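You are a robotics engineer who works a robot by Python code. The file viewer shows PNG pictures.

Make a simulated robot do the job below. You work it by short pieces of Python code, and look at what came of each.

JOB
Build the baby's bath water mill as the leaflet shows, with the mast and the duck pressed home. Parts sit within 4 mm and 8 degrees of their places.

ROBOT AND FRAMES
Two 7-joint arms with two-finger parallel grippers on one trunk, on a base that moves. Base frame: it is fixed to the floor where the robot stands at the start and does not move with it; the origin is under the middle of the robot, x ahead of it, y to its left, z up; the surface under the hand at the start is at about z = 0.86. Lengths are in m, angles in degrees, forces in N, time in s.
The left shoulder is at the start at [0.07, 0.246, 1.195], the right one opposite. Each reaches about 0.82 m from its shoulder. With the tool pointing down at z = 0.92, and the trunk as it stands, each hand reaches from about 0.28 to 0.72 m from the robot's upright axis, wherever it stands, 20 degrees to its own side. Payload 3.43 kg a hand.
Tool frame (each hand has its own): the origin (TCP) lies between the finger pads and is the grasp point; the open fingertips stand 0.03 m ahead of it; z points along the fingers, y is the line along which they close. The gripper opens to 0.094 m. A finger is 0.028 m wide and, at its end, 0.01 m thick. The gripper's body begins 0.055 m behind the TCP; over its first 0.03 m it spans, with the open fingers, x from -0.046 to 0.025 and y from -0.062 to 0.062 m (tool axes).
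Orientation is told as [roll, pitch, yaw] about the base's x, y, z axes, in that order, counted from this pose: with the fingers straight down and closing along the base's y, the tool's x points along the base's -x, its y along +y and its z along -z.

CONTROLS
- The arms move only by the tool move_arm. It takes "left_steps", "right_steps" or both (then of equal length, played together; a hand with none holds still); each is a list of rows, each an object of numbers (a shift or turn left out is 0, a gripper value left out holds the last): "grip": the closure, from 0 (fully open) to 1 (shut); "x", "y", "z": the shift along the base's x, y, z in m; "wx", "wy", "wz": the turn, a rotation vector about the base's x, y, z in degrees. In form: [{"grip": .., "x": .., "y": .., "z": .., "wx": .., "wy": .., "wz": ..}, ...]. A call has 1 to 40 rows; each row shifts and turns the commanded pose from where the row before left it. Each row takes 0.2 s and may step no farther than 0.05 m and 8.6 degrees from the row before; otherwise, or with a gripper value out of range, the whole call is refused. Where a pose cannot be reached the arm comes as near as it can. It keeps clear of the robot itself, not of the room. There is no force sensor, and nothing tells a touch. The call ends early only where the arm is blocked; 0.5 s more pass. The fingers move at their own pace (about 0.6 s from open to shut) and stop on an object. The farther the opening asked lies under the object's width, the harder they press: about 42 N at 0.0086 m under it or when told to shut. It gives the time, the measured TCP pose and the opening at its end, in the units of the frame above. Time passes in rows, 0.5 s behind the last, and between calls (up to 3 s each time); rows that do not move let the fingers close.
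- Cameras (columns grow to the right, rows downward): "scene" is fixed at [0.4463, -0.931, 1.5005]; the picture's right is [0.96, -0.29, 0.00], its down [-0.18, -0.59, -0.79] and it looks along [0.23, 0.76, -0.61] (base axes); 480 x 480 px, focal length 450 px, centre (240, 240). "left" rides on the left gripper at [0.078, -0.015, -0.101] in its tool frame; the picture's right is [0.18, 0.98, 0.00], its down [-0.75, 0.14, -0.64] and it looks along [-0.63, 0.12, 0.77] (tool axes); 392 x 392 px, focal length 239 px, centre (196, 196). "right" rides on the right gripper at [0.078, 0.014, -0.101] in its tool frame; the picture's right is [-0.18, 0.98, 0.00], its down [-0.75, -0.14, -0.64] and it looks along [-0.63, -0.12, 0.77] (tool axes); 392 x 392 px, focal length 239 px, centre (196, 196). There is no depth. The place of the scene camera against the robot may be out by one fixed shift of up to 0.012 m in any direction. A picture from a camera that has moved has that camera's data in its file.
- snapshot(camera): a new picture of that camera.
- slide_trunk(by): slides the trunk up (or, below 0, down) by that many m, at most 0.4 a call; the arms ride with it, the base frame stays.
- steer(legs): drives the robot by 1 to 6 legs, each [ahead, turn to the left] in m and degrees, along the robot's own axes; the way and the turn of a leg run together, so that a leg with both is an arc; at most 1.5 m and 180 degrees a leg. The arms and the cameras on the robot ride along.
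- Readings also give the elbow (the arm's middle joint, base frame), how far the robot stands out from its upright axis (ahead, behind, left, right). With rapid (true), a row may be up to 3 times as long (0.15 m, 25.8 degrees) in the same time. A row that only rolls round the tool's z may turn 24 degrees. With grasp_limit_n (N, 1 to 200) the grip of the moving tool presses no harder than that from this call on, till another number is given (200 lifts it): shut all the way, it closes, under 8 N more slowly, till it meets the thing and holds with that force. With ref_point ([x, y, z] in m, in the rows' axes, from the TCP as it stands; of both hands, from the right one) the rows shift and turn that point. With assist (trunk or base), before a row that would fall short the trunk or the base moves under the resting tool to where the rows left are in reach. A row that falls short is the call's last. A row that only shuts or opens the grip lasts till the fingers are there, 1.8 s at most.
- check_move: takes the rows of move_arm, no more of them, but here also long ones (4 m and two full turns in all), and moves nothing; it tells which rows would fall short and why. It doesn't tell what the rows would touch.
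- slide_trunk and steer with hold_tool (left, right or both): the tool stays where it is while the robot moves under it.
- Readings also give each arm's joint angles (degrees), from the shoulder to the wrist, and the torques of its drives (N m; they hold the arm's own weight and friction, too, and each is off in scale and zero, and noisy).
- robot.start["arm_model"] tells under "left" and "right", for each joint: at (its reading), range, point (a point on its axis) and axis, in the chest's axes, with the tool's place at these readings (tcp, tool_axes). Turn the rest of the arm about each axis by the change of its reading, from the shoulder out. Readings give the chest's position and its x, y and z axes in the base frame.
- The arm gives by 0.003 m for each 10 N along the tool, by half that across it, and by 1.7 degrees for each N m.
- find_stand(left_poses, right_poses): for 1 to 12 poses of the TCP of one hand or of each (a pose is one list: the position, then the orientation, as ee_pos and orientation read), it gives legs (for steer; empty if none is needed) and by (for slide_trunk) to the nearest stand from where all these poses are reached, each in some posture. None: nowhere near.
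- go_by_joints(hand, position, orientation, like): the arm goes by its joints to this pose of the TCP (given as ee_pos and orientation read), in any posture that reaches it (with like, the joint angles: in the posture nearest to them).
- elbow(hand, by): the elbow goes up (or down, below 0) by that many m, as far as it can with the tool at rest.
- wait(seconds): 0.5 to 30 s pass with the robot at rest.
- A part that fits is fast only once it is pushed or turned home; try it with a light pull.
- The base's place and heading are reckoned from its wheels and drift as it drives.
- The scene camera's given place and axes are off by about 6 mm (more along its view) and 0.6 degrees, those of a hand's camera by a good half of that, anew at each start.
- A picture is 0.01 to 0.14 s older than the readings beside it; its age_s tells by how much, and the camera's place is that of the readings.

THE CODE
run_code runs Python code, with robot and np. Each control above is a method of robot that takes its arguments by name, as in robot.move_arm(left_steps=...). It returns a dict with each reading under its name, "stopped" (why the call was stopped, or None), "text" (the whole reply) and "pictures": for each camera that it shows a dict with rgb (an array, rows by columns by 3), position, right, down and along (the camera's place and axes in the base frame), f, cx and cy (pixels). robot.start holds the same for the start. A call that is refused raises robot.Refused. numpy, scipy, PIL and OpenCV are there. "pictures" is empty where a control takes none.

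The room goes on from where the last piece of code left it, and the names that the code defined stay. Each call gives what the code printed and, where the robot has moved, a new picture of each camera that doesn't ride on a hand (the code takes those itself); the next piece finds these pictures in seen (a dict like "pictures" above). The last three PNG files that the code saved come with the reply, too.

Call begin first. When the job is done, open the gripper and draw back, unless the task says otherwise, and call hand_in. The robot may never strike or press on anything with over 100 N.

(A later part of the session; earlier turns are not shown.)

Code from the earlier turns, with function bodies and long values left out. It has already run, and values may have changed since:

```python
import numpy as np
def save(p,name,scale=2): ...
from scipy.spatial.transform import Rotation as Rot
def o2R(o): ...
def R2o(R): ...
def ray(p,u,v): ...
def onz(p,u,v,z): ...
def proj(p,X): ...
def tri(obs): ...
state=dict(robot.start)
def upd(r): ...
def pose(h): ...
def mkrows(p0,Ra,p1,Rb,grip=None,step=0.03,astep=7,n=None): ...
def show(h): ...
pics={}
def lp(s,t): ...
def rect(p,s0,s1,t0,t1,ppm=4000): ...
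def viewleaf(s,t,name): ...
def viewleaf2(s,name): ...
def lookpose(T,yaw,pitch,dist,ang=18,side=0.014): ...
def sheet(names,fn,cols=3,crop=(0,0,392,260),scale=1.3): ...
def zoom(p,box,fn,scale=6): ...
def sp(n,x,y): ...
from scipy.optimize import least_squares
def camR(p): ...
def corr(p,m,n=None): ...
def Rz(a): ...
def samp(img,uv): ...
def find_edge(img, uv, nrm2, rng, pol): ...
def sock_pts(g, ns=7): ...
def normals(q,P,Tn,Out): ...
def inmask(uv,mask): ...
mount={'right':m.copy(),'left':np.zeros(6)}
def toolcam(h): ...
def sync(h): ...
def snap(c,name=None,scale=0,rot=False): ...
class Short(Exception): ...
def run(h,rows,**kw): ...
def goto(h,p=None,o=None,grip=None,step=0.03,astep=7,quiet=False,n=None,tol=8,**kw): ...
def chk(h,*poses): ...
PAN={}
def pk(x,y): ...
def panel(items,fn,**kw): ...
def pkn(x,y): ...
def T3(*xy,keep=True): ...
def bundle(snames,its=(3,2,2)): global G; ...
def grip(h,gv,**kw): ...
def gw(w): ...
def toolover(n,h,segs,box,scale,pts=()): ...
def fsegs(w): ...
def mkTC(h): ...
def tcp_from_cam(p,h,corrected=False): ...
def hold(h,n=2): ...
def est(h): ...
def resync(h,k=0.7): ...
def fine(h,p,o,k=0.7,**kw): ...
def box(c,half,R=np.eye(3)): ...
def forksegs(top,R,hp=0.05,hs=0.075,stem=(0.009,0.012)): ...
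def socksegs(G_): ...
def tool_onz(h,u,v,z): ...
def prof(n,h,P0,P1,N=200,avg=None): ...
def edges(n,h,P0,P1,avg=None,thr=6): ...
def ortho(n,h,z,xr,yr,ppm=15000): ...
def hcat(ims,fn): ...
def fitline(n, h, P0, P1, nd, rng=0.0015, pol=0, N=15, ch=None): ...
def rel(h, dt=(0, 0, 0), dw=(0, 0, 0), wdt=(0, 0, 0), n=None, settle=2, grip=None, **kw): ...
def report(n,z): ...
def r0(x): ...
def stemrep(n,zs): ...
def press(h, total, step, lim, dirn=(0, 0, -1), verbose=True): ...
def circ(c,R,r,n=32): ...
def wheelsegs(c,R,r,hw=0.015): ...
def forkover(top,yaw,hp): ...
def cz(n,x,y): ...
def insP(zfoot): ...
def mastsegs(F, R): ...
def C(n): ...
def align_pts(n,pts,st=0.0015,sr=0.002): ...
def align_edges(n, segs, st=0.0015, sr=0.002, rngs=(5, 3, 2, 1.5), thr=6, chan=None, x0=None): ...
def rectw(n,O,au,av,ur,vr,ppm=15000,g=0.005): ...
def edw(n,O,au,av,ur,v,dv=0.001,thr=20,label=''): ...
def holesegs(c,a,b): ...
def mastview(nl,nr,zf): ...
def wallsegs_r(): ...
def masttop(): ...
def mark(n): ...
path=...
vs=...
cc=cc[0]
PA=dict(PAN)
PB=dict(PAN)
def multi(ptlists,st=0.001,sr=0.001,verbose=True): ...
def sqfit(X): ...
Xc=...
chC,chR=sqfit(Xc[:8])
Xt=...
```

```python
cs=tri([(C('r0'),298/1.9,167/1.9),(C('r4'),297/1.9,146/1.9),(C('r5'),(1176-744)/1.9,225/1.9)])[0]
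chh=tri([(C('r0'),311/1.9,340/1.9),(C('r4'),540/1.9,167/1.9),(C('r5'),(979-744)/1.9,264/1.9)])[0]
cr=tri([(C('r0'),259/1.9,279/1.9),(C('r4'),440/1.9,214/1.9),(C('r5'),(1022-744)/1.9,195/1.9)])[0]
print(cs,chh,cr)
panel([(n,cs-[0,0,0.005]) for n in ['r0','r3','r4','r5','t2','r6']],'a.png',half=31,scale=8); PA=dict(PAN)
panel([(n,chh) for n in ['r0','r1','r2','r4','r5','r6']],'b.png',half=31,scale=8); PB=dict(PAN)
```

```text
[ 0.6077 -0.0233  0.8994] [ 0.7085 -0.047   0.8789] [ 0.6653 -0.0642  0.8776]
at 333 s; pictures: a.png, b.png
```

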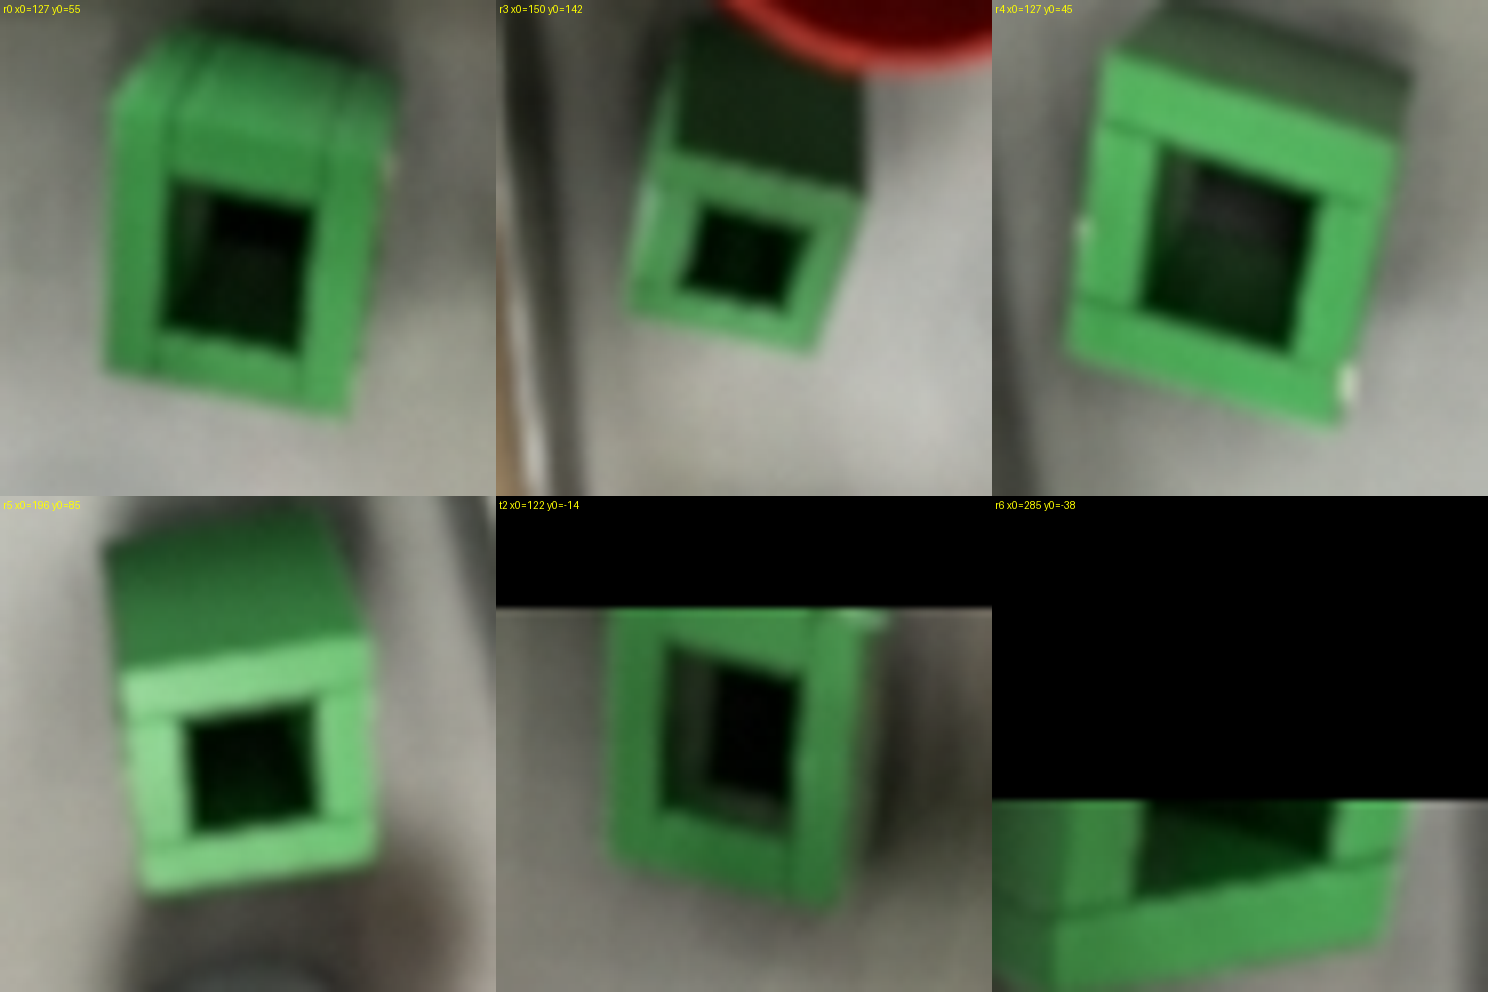

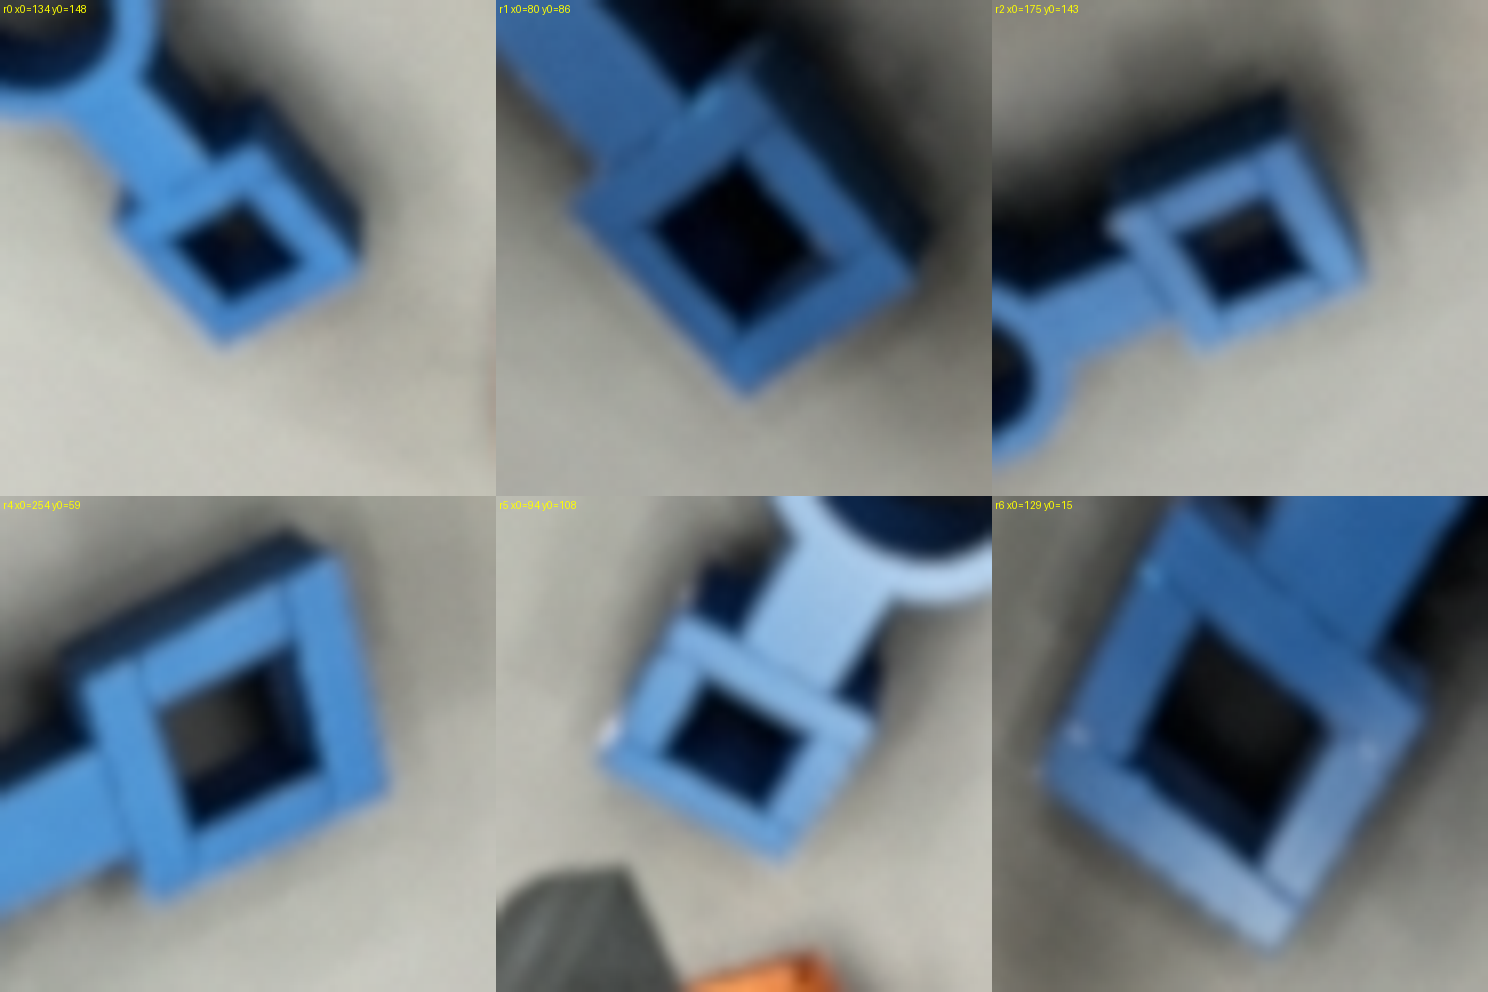

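```python
PAN.update(PA)
Xs=multi([[(392,153),(665,148),(1106,47),(377,861)],[(348,419),(868,195),(1400,144),(145,895),(835,913)],[(103,371),(812,357),(1337,431),(122,673),(607,859)],[(625,314),(1065,350),(370,634)],
[(316,207),(700,203),(1160,140),(320,818),(803,677)],[(299,357),(812,230),(1322,198),(192,838),(786,840)],[(161,328),(786,314),(1290,355),(183,720),(660,808)],[(171,177),(679,290),(1139,308),(316,698),(667,640)],[(1413,73),(398,80)][:1]*0 or [(103,545),(1070,400)][:0] or [(392,153),(665,148)]])
spC,spR=sqfit(Xs[:8])
PAN.update(PB)
Xh=multi([[(362,268),(920,278),(1293,135),(337,553),(781,864),(1273,956)],[(222,350),(745,402),(1368,282),(391,793),(597,764),(1040,777)],[(113,228),(568,208),(1206,355),(155,908),(683,613)],[(255,142),(742,72),(1108,218),(81,680),(876,724),(1427,712)],
[(305,261),(838,262),(1263,197),(293,643),(764,815),(1257,867)],[(229,304),(741,331),(1312,276),(324,773),(662,757),(1124,762)],[(170,243),(646,227),(1222,310),(194,835),(707,679),(1203,620)],[(246,196),(742,153),(1176,237),(158,711),(810,739),(1330,729)]])
hoC,hoR=sqfit(Xh); print((cr-hoC)@hoR*1e3)
MT=np.array([0.5865,-0.379,1.115])
pth=[([0.68,-0.12,1.12],[0,0,0]),([0.66,-0.30,1.21],[0,0,0]),([0.60,-0.379,1.19],[0,0,3]),([0.59,-0.379,1.19],[0,0,-45]),([0.5865,-0.379,1.19],[0,0,-87]),([0.5865,-0.379,1.09],[0,0,-87])]
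chk('right',*pth)
```

```text
rms px 0.20 {'r0': (-0.5, 0.6, -0.4), 'r3': (-0.1, -0.6, 0.6), 'r4': (0.3, -0.4, 0.5), 'r5': (-0.1, -0.3, -0.3), 't2': (0.3, 0.9, -0.3)}
[[ 0.6005 -0.0061  0.8994]
 [ 0.6245 -0.016   0.8992]
 [ 0.615  -0.0398  0.899 ]
 [ 0.591  -0.0303  0.8991]
 [ 0.6037 -0.014   0.8994]
 [ 0.6171 -0.0195  0.8997]
 [ 0.6118 -0.0324  0.8996]
 [ 0.5986 -0.0271  0.8994]
 [ 0.6004 -0.0057  0.8997]]
sizes [25.8969 14.3389] [25.8024 13.9901]
centre [ 0.6078 -0.0231  0.8993] rpy [  0.48   0.03 -21.92]
rms px 0.19 {'r0': (-0.2, 0.8, 0.1), 'r1': (0.6, -0.3, 0.0), 'r2': (-0.3, 0.1, 0.0), 'r4': (1.3, -0.4, 0.4), 'r5': (-0.3, -0.2, -0.2), 'r6': (-0.8, 0.2, -0.3)}
[[ 0.7161 -0.0305  0.8785]
 [ 0.7254 -0.0542  0.8793]
 [ 0.702  -0.064   0.879 ]
 [ 0.6919 -0.0402  0.8791]
 [ 0.7122 -0.038   0.8802]
 [ 0.7176 -0.0512  0.8799]
 [ 0.705  -0.0563  0.8799]
 [ 0.6999 -0.0435  0.8796]]
sizes [25.7048 13.996 ] [25.7411 13.5627]
centre [ 0.7088 -0.0472  0.8794] rpy [  0.03  -0.61 -67.67]
[ -0.788  -46.6454  -1.8062]
13 every row is in reach
at 333 s; pictures: scene
```

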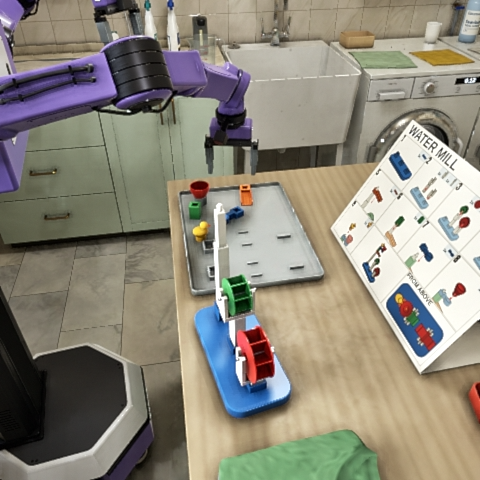

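```python
goto('right',*pth[0],quiet=True); goto('right',*pth[1],quiet=True)
vs=[([0.64,-0.379,1.19],[0,0,3]),([0.585,-0.379,1.19],[0,0,3]),([0.59,-0.379,1.19],[0,0,60]),([0.59,-0.379,1.19],[0,0,-45]),([0.5865,-0.379,1.19],[0,0,-87]),([0.5865,-0.42,1.19],[0,0,-87]),([0.60,-0.35,1.18],[0,-10,-87])]
for i,(p_,o_) in enumerate(vs):
    goto('right',p_,o_,quiet=(i%2==1)); hold('right',3); snap('right','u%d'%i)
snap('scene','s17')
panel([('u%d'%i,MT) for i in range(7)],'a.png',half=30,scale=7,cols=4); PA=dict(PAN)
sheet(['u1','u4'],'b.png',cols=2,scale=1.9)
```

```text
right cmd [ 0.64  -0.379  1.19 ] [0. 0. 3.] err [1.8 1.3 0.8] [ 0.4 -0.3  0. ] w 0.0934 q [153.0, 54.0, 28.9, 94.6, -26.9, -101.7, 49.0]
right cmd [ 0.59  -0.379  1.19 ] [ 0.  0. 60.] err [1.2 1.  0.9] [ 0.3  0.3 -0.3] w 0.0934 q [148.2, 71.5, 45.7, 105.8, -29.9, -120.3, 10.1]
right cmd [ 0.5865 -0.379   1.19  ] [  0.   0. -87.] err [ 0.3 -0.3  0.8] [-0.1 -0.1  0. ] w 0.0934 q [159.5, 67.5, 32.0, 106.9, -29.8, -113.5, 151.9]
right cmd [ 0.6  -0.35  1.18] [ -0. -10. -87.] err [-2.3  3.  -0.2] [-0.2 -0.2  0. ] w 0.0934 q [152.6, 59.1, 36.6, 109.6, -35.3, -111.1, 158.6]
at 356 s; pictures: scene, a.png, b.png
```

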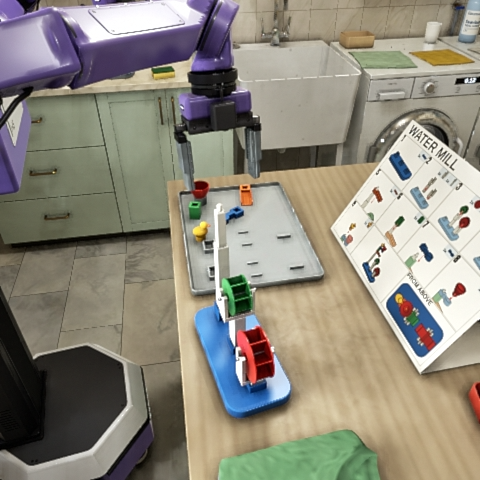

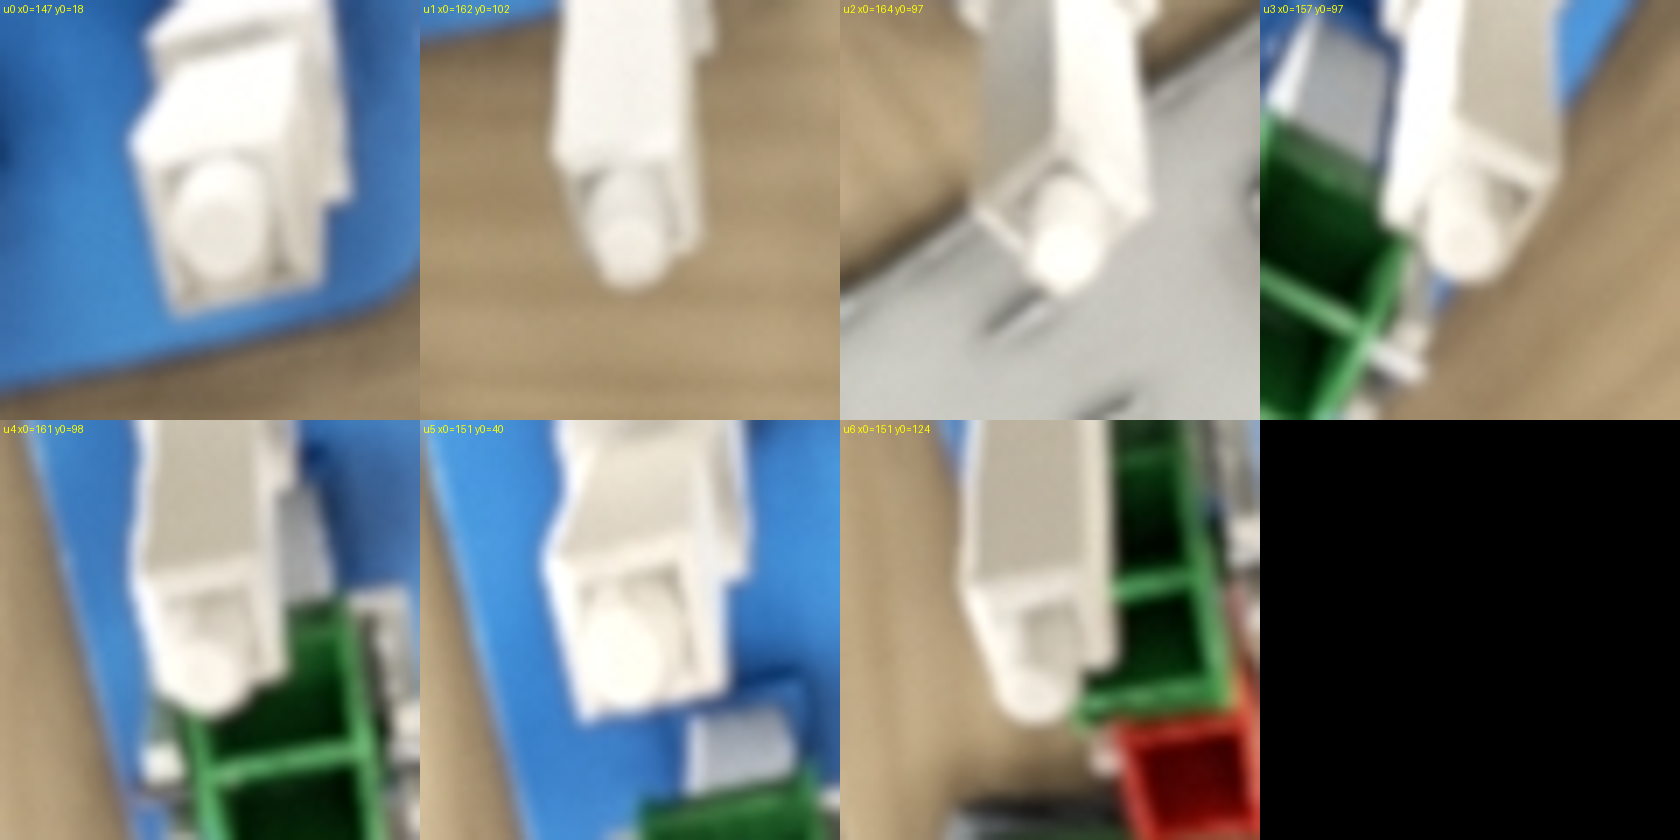

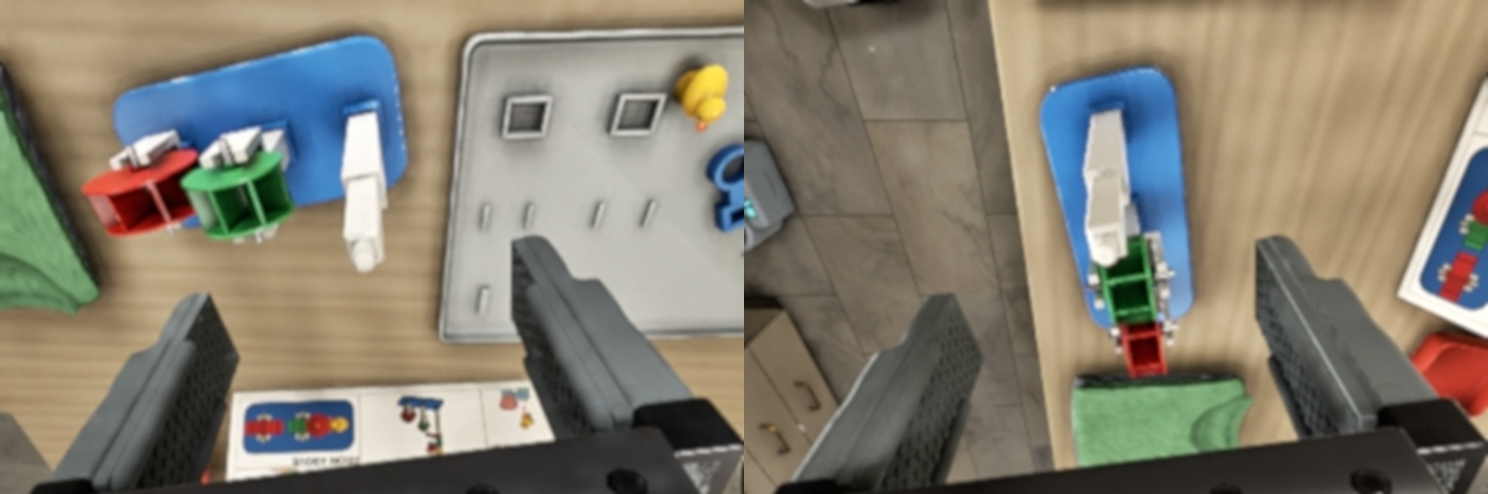

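```python
Xm=multi([[(1152,212),(1455,125),(133,575),(543,562),(961,587)],[(310,285),(1562,170),(690,535),(1080,570)],[(174,320),(973,205),(716,692),(1103,667)],[(130,145),(553,157),(1382,215),(583,722)],[(220,233),(630,258),(1062,260),(1467,250),(209,683),(623,665),(1037,692)]])
mC,mR=sqfit(Xm[:4])
def millsegs(c,yaw=3.1):
    R=Rz(yaw); F=np.array([c[0],c[1],0.8825])
    return mastsegs(F,R)+box(F+[0,0,0.0125],np.array([0.0143,0.0143,0.0125]),R)
panel([('u%d'%i,[*mC[:2],1.02]) for i in (0,1,2,4,5)],'a.png',half=50,scale=5,cols=3,segs=millsegs(Xm[4]))
```

```text
rms px 0.48 {'u0': (-0.8, -0.5, 0.2), 'u1': (-0.2, 0.2, -0.0), 'u2': (0.6, 0.2, 0.1), 'u3': (-0.2, -0.5, -0.1), 'u4': (0.1, 0.1, -0.4), 'u5': (-0.4, 0.5, -0.0), 'u6': (1.2, -0.0, 0.2)}
[[ 0.5792 -0.3715  1.1147]
 [ 0.5928 -0.3715  1.1139]
 [ 0.5934 -0.3846  1.1153]
 [ 0.58   -0.3861  1.1127]
 [ 0.5861 -0.3784  1.127 ]]
sizes [13.5171] [13.899]
centre [ 0.5864 -0.3784  1.1142] rpy [ 1.1  -3.68  3.08]
at 356 s; pictures: a.png
```

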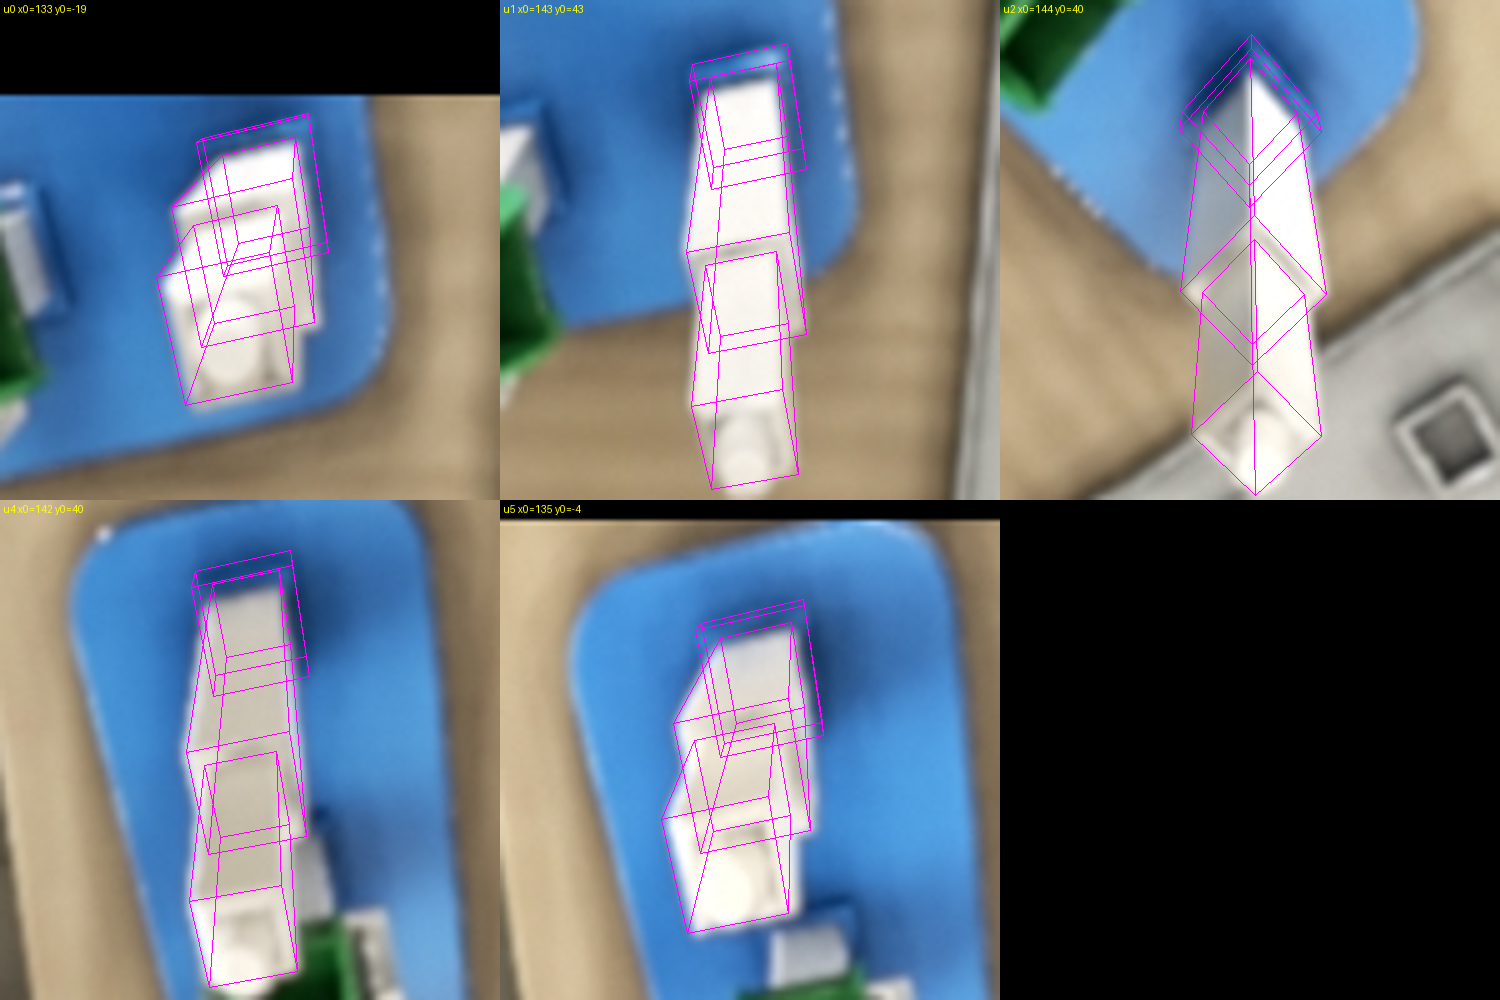

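```python
MT=np.array([0.5862,-0.3784,1.1145]); byaw=3.3; Rb=Rz(byaw); bx,by,bz=Rb.T
Rc=Rz(-12.7); chC=np.array([0.7604,0.0503,0.879])
hcat([rectw('r2',chC-[0,0,0.002],Rc[:,0],Rc[:,1],(-0.04,0.04),(-0.03,0.04),ppm=9000),rectw('r1',chC-[0,0,0.002],Rc[:,0],Rc[:,1],(-0.04,0.04),(-0.03,0.04),ppm=9000)],'a.png')
chk('right',([0.66,-0.28,1.2],[0,0,-90]),([0.72,-0.1,1.1],[0,0,-100]),([*chC[:2],0.95],[0,0,-102.7]),([*chC[:2],0.898],[0,0,-102.7]))
```

```text
8 right hand would fall short: row 7, 8 (row 7: joint 2 at its end (1 is at the shoulder); short by 0.006 m and 0.0 degrees; the last pose is in reach with the trunk moved by -0.1 m; with assist the robot looks for a place from which the rows are in reach)
at 356 s; pictures: scene, a.png
```

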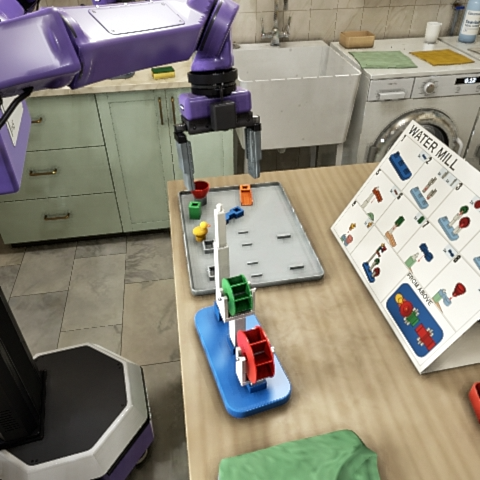

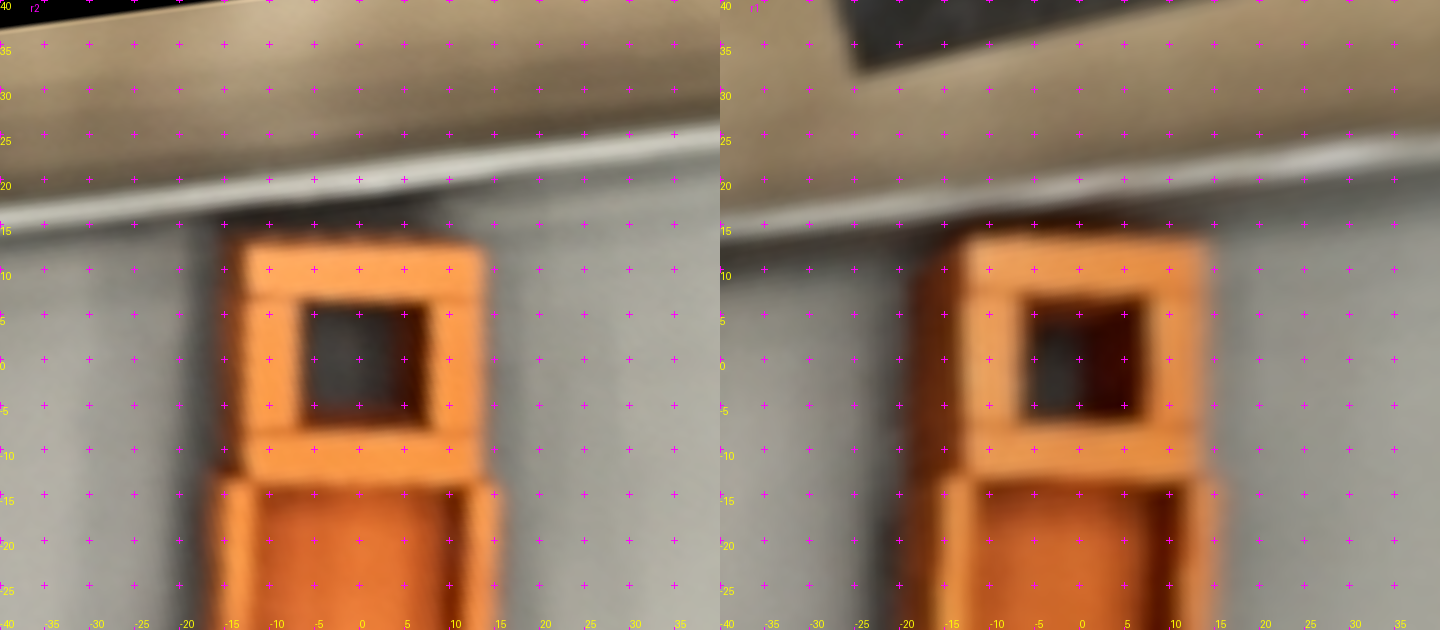

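```python
goto('right',[0.66,-0.28,1.2],[0,0,-90],quiet=True); goto('right',[0.72,-0.1,1.12],[0,0,-95],grip=gw(0.045))
def trunk(by):
    r=upd(robot.slide_trunk(by=by)); hold('right'); sync('right'); sync('left'); resync('right',1); print('trunk',state['trunk travel left (down, up)'],state['chest position'])
trunk(-0.07)
gch=chC+Rc@[0,-0.018,0]; gch[2]=0.8985
chk('right',([*gch[:2],0.95],[0,0,-102.7]),(gch,[0,0,-102.7]))
```

```text
right cmd [ 0.72 -0.1   1.12] [  0.   0. -95.] err [ 1.5 -0.9  1.6] [ 0.1 -0.1 -0.3] w 0.0449 q [126.0, 12.4, 44.4, 74.3, -19.2, -84.8, 158.9]
resync [-0.9 -1.  -0.8] [-0.04 -0.02  0.09]
trunk [-0.755, 0.085] [0.1425, 0.0001, 1.1751]
3 every row is in reach
at 362 s; pictures: scene
```

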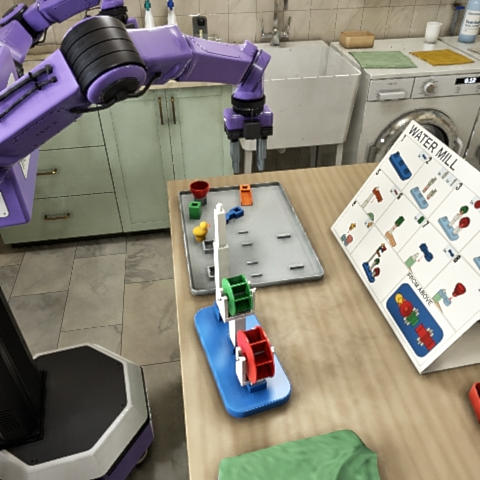

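```python
fine('right',gch+[0,0,0.03],[0,0,-102.7]); snap('right','v0')
def collarsegs(c,R,h=0.014): return box(c-R@[0,0,h/2],np.array([0.013,0.013,h/2]),R)+box(c,np.array([0.007,0.007,0]),R)
panel([('v0',chC+Rc@[0,-0.015,0])],'a.png',half=70,scale=6,segs=collarsegs(chC,Rc))
```

```text
resync [-1.   1.6  0.2] [-0.01  0.26  0.02]
at [0.7561 0.0324 0.9277] err [-0.3 -0.4 -0.8] [-0.21 -0.17 -0.04] q [99.8, -16.7, 38.6, 33.4, -12.7, -85.8, 164.4]
at 365 s; pictures: scene, a.png
```

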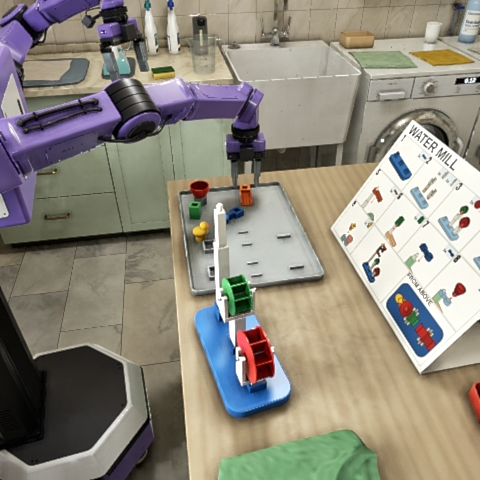

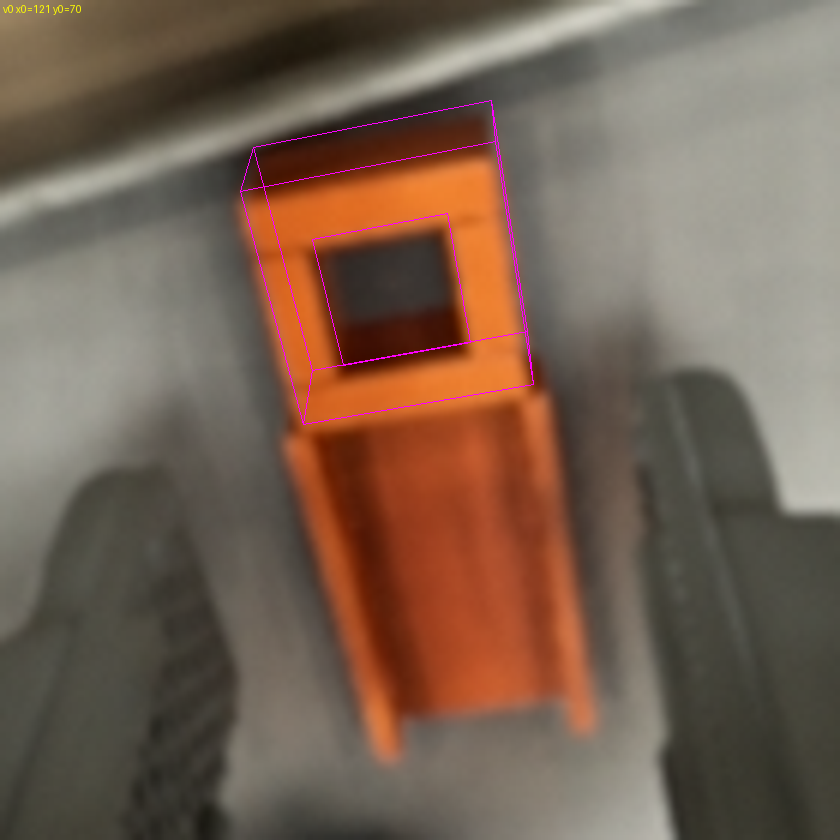

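```python
goto('right',gch+[0,0,0.0005],None,step=0.008); hold('right'); tg,Rg=est('right'); print(tg, 'collar in tool',Rg.T@(chC-tg), state['right_joint torques']); snap('right','v1')
grip('right',1,grasp_limit_n=20); snap('right','v2')
goto('right',gch+[0,0,0.02],None,step=0.007,quiet=True)
goto('right',gch+[-0.01,-0.02,0.06],None,step=0.02); hold('right'); snap('right','v3')
zc=tg[2]-0.879
hcat([ortho(n,'right',zc,(-0.03,0.04),(-0.022,0.022),ppm=11000) for n in('v1','v2','v3')],'a.png')
```

```text
right cmd [0.7564 0.0327 0.899 ] [   0.     0.  -102.7] err [0.8 0.4 0.1] [-0.2 -0.2 -0.1] w 0.0449 q [95.5, -18.0, 36.9, 30.0, -13.5, -84.1, 162.9]
[0.7562 0.0329 0.8991] collar in tool [0.018  0.0002 0.0201] [19.17, 1.5, 2.89, -6.21, -0.07, -0.14, -0.02]
width 0.0294
right cmd [0.7464 0.0127 0.9585] [   0.     0.  -102.7] err [1.7 0.5 0.2] [-0.2 -0.2 -0.1] w 0.0294 q [108.6, -10.1, 41.1, 47.8, -14.8, -82.8, 166.1]
at 371 s; pictures: scene, a.png
```

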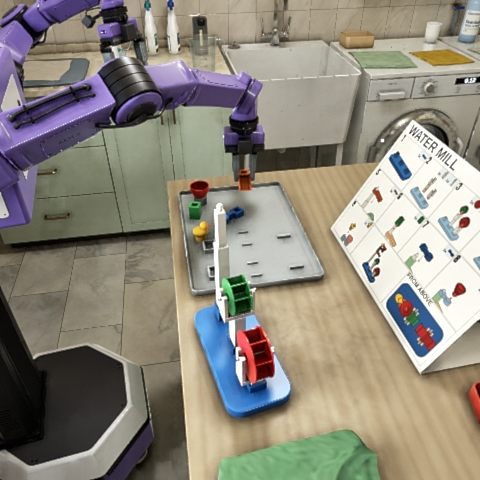

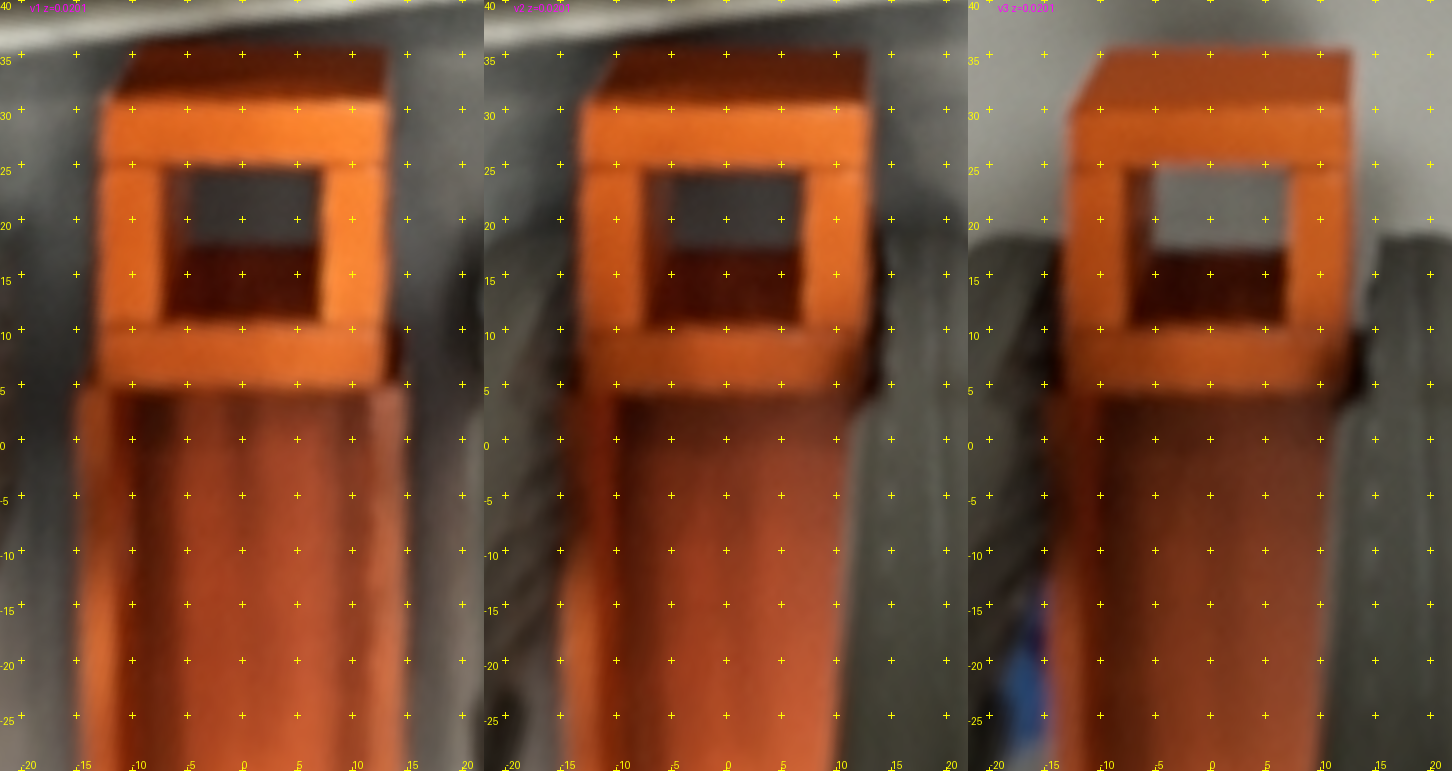

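```python
holeT=np.array([0.0177,-0.0004,0.0201])
goto('right',[0.71,-0.10,1.08],[0,0,-92],quiet=True)
trunk(0.07)
Rtop=o2R([0,0,-90+byaw])
def topP(ztop,hT): return np.array([MT[0],MT[1],ztop])-Rtop@hT
goto('right',[0.67,-0.26,1.20],Rtop,quiet=True)
goto('right',topP(1.18,holeT),Rtop,quiet=True)
fine('right',topP(1.149,holeT),Rtop,step=0.012); snap('right','v4'); snap('scene','s18')
panel([('v4',(180,120))],'a.png',half=70,scale=6,segs=millsegs(MT,byaw))
panel([('s18',MT)],'b.png',half=40,scale=10,segs=millsegs(MT,byaw))
```

```text
resync [-1.  -1.4 -1. ] [-0.02  0.04 -0.03]
trunk [-0.825, 0.015] [0.1417, -0.0006, 1.2415]
resync [0.5 0.5 2.6] [-0.28 -0.11 -0.03]
at [ 0.588  -0.3948  1.1693] err [0.4 1.2 0.2] [-0.29 -0.11  0.01] q [167.6, 62.4, 16.8, 107.0, -31.8, -102.4, 141.5]
at 383 s; pictures: scene, a.png, b.png
```

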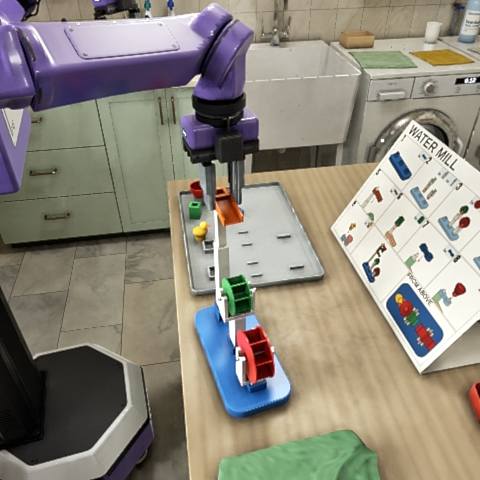

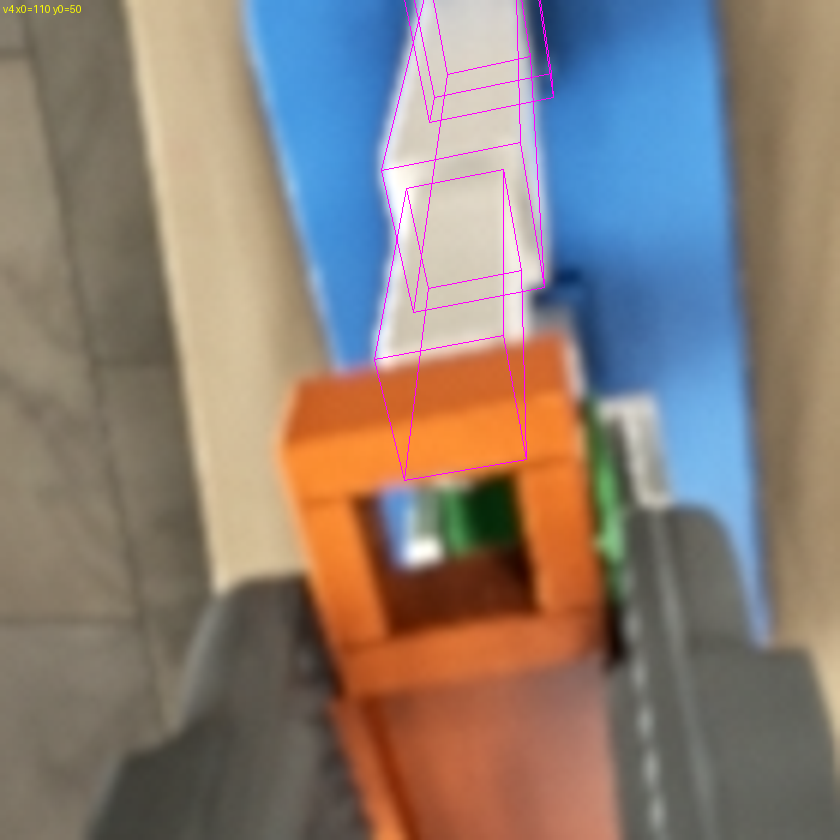

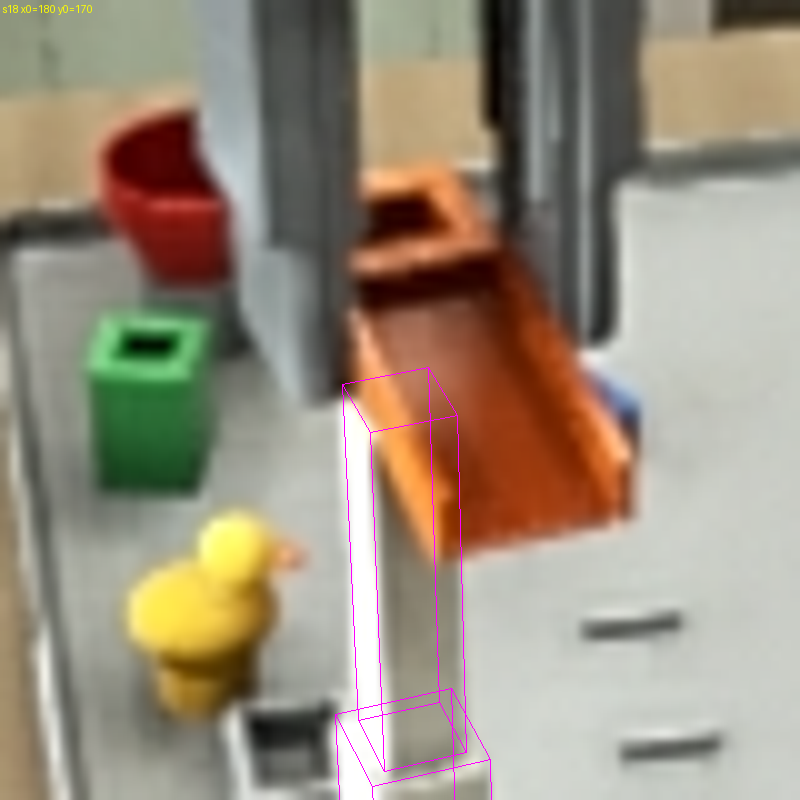

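```python
t0=est('right')[0]
hcat([ortho('v4','right',t0[2]-MT[2],(0.0,0.04),(-0.02,0.02))],'b.png')
t=rel('right',wdt=(0,-1.0,-17.5),n=6); snap('right','v5')
zp=t[2]-1.127
hcat([ortho('v5','right',holeT[2],(0.0,0.04),(-0.02,0.02)),ortho('v5','right',zp,(0.0,0.04),(-0.02,0.02))],'a.png')
panel([('v5',(180,120))],'c.png',half=70,scale=6,segs=millsegs(MT,byaw))
```

```text
cmd [ 0.5876 -0.397   1.1516] est [ 0.5878 -0.3972  1.1517] err [ 0.2 -0.2  0.1] [-0.25 -0.07 -0.05] w 0.0294
at 384 s; pictures: scene, b.png, a.png, c.png
```

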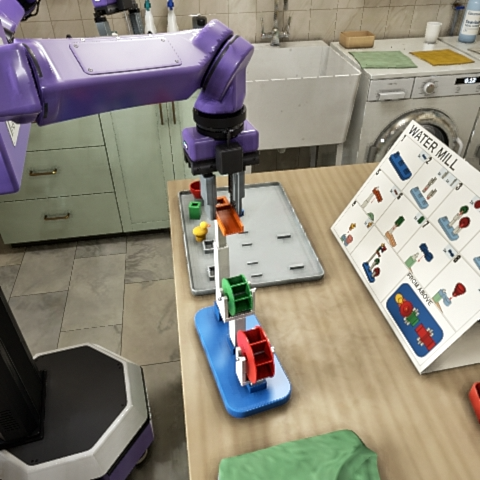

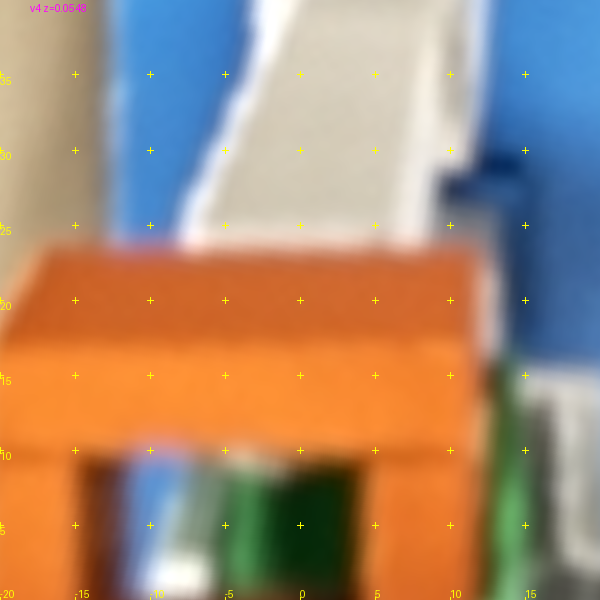

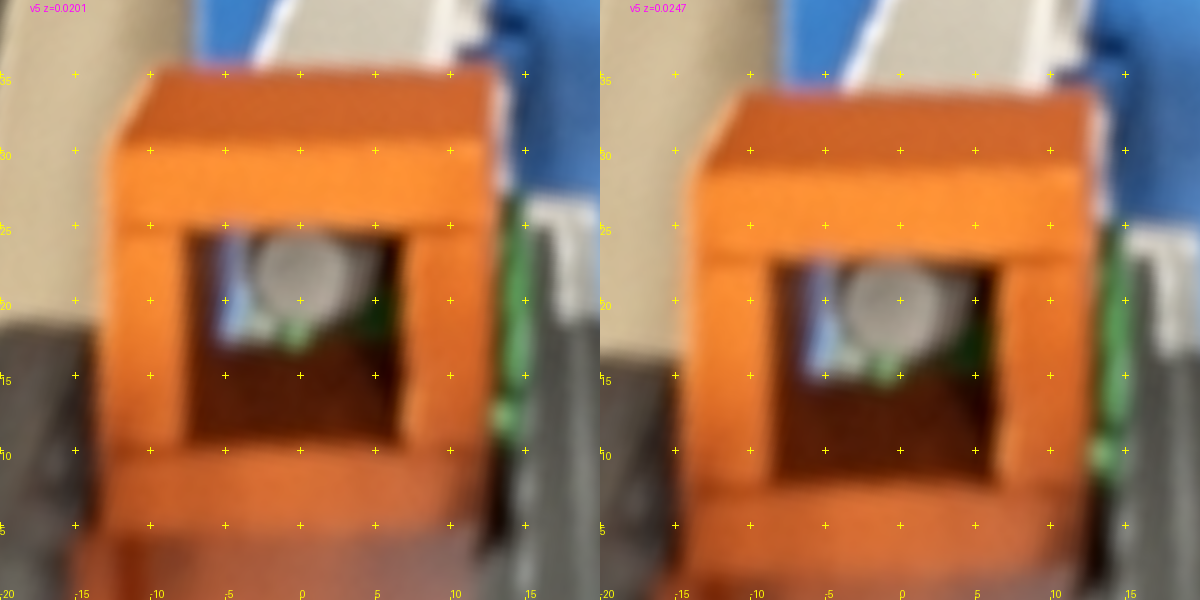

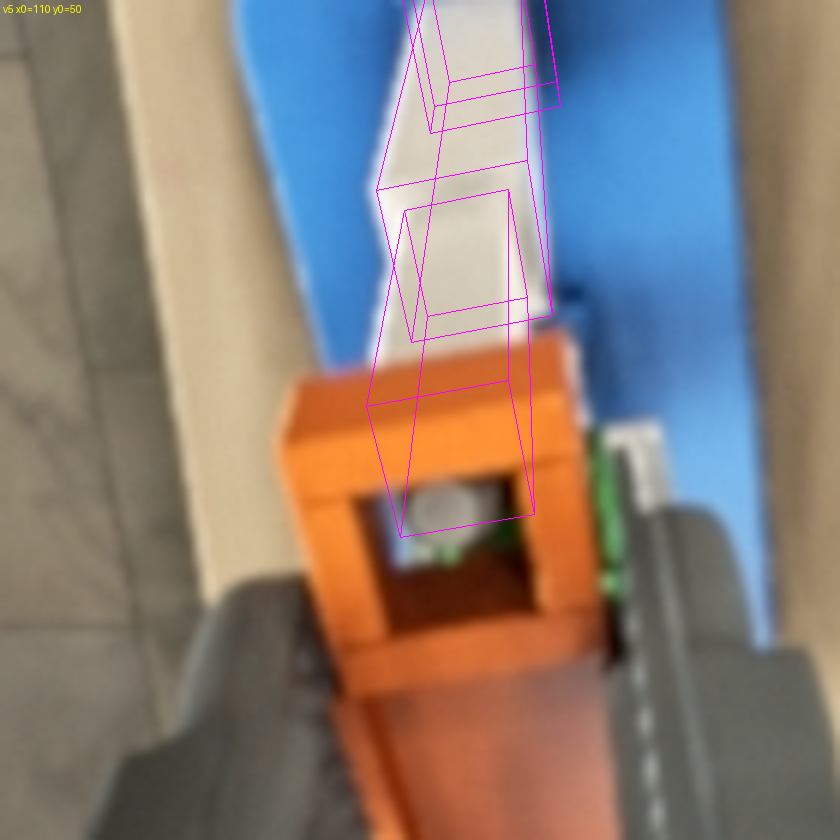

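```python
def nudge(h,dx,dy,dz=0,up=4):
    rel(h,(dx,dy,-up),settle=0); return rel(h,(0,0,up+dz),n=2)
t=nudge('right',1.9,-0.1,1.0); snap('right','v6'); zp=t[2]-1.127; print(zp)
hcat([ortho('v6','right',holeT[2],(0.005,0.03),(-0.015,0.015),ppm=22000),ortho('v6','right',0.0237,(0.005,0.03),(-0.015,0.015),ppm=22000)],'a.png')
```

```text
cmd [ 0.5874 -0.3952  1.1556] est [ 0.5872 -0.3949  1.1568] err [-0.2  0.2  1.2] [-0.31 -0.1  -0.06] w 0.0294
cmd [ 0.5874 -0.3952  1.1506] est [ 0.5879 -0.3943  1.1516] err [0.5 0.8 1. ] [-0.29 -0.06 -0.04] w 0.0294
0.02459013324602255
at 386 s; pictures: scene, a.png
```

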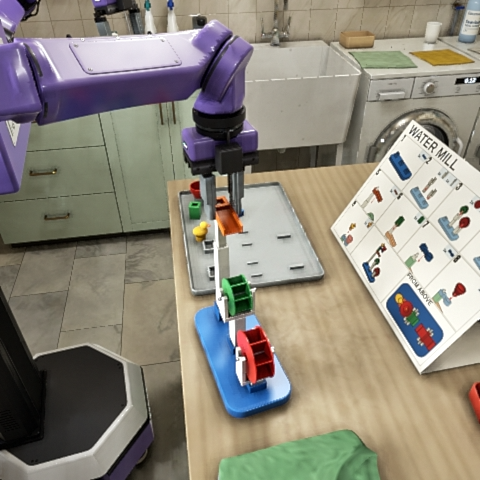

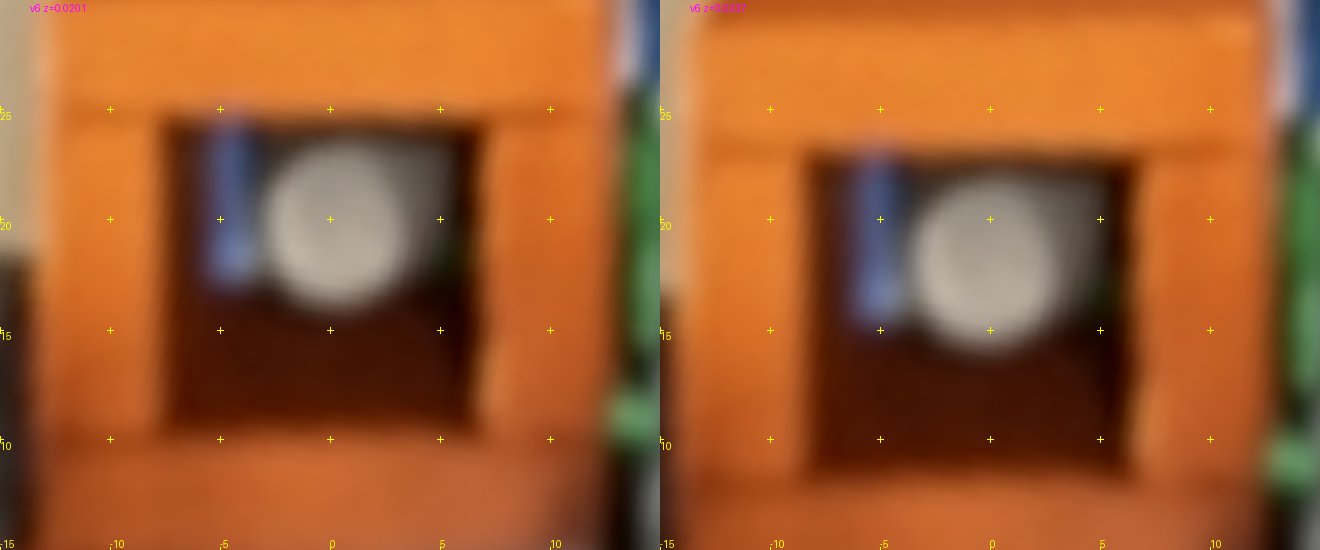

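```python
press('right',10,2,2.8); snap('right','v7')
panel([('v7',(180,120))],'c.png',half=70,scale=6,segs=millsegs(MT,byaw))
```

```text
done 2.0 est [ 0.5881 -0.3951  1.1492] lag 0.6 [-0.3 -0.1 -0.1] [9.1, -8.18, 8.69, -3.11, -0.11, -0.07, -0.06] 0.0294
done 4.0 est [ 0.5882 -0.3955  1.1468] lag 0.2 [-0.2 -0.1 -0. ] [9.4, -8.22, 8.67, -3.1, -0.09, -0.1, -0.04] 0.0294
done 6.0 est [ 0.5882 -0.395   1.144 ] lag -0.6 [-0.2 -0.1 -0. ] [9.13, -8.18, 8.56, -3.11, -0.15, -0.04, -0.05] 0.0294
done 8.0 est [ 0.5885 -0.3947  1.1432] lag 0.6 [-0.3 -0.1 -0.1] [9.61, -8.31, 8.79, -3.37, -0.05, -0.14, -0.02] 0.0294
done 10.0 est [ 0.588  -0.3953  1.14  ] lag -0.6 [-0.3 -0.1 -0.1] [9.15, -9.18, 9.05, -3.53, -0.08, -0.03, -0.07] 0.0294
at 390 s; pictures: scene, c.png
```

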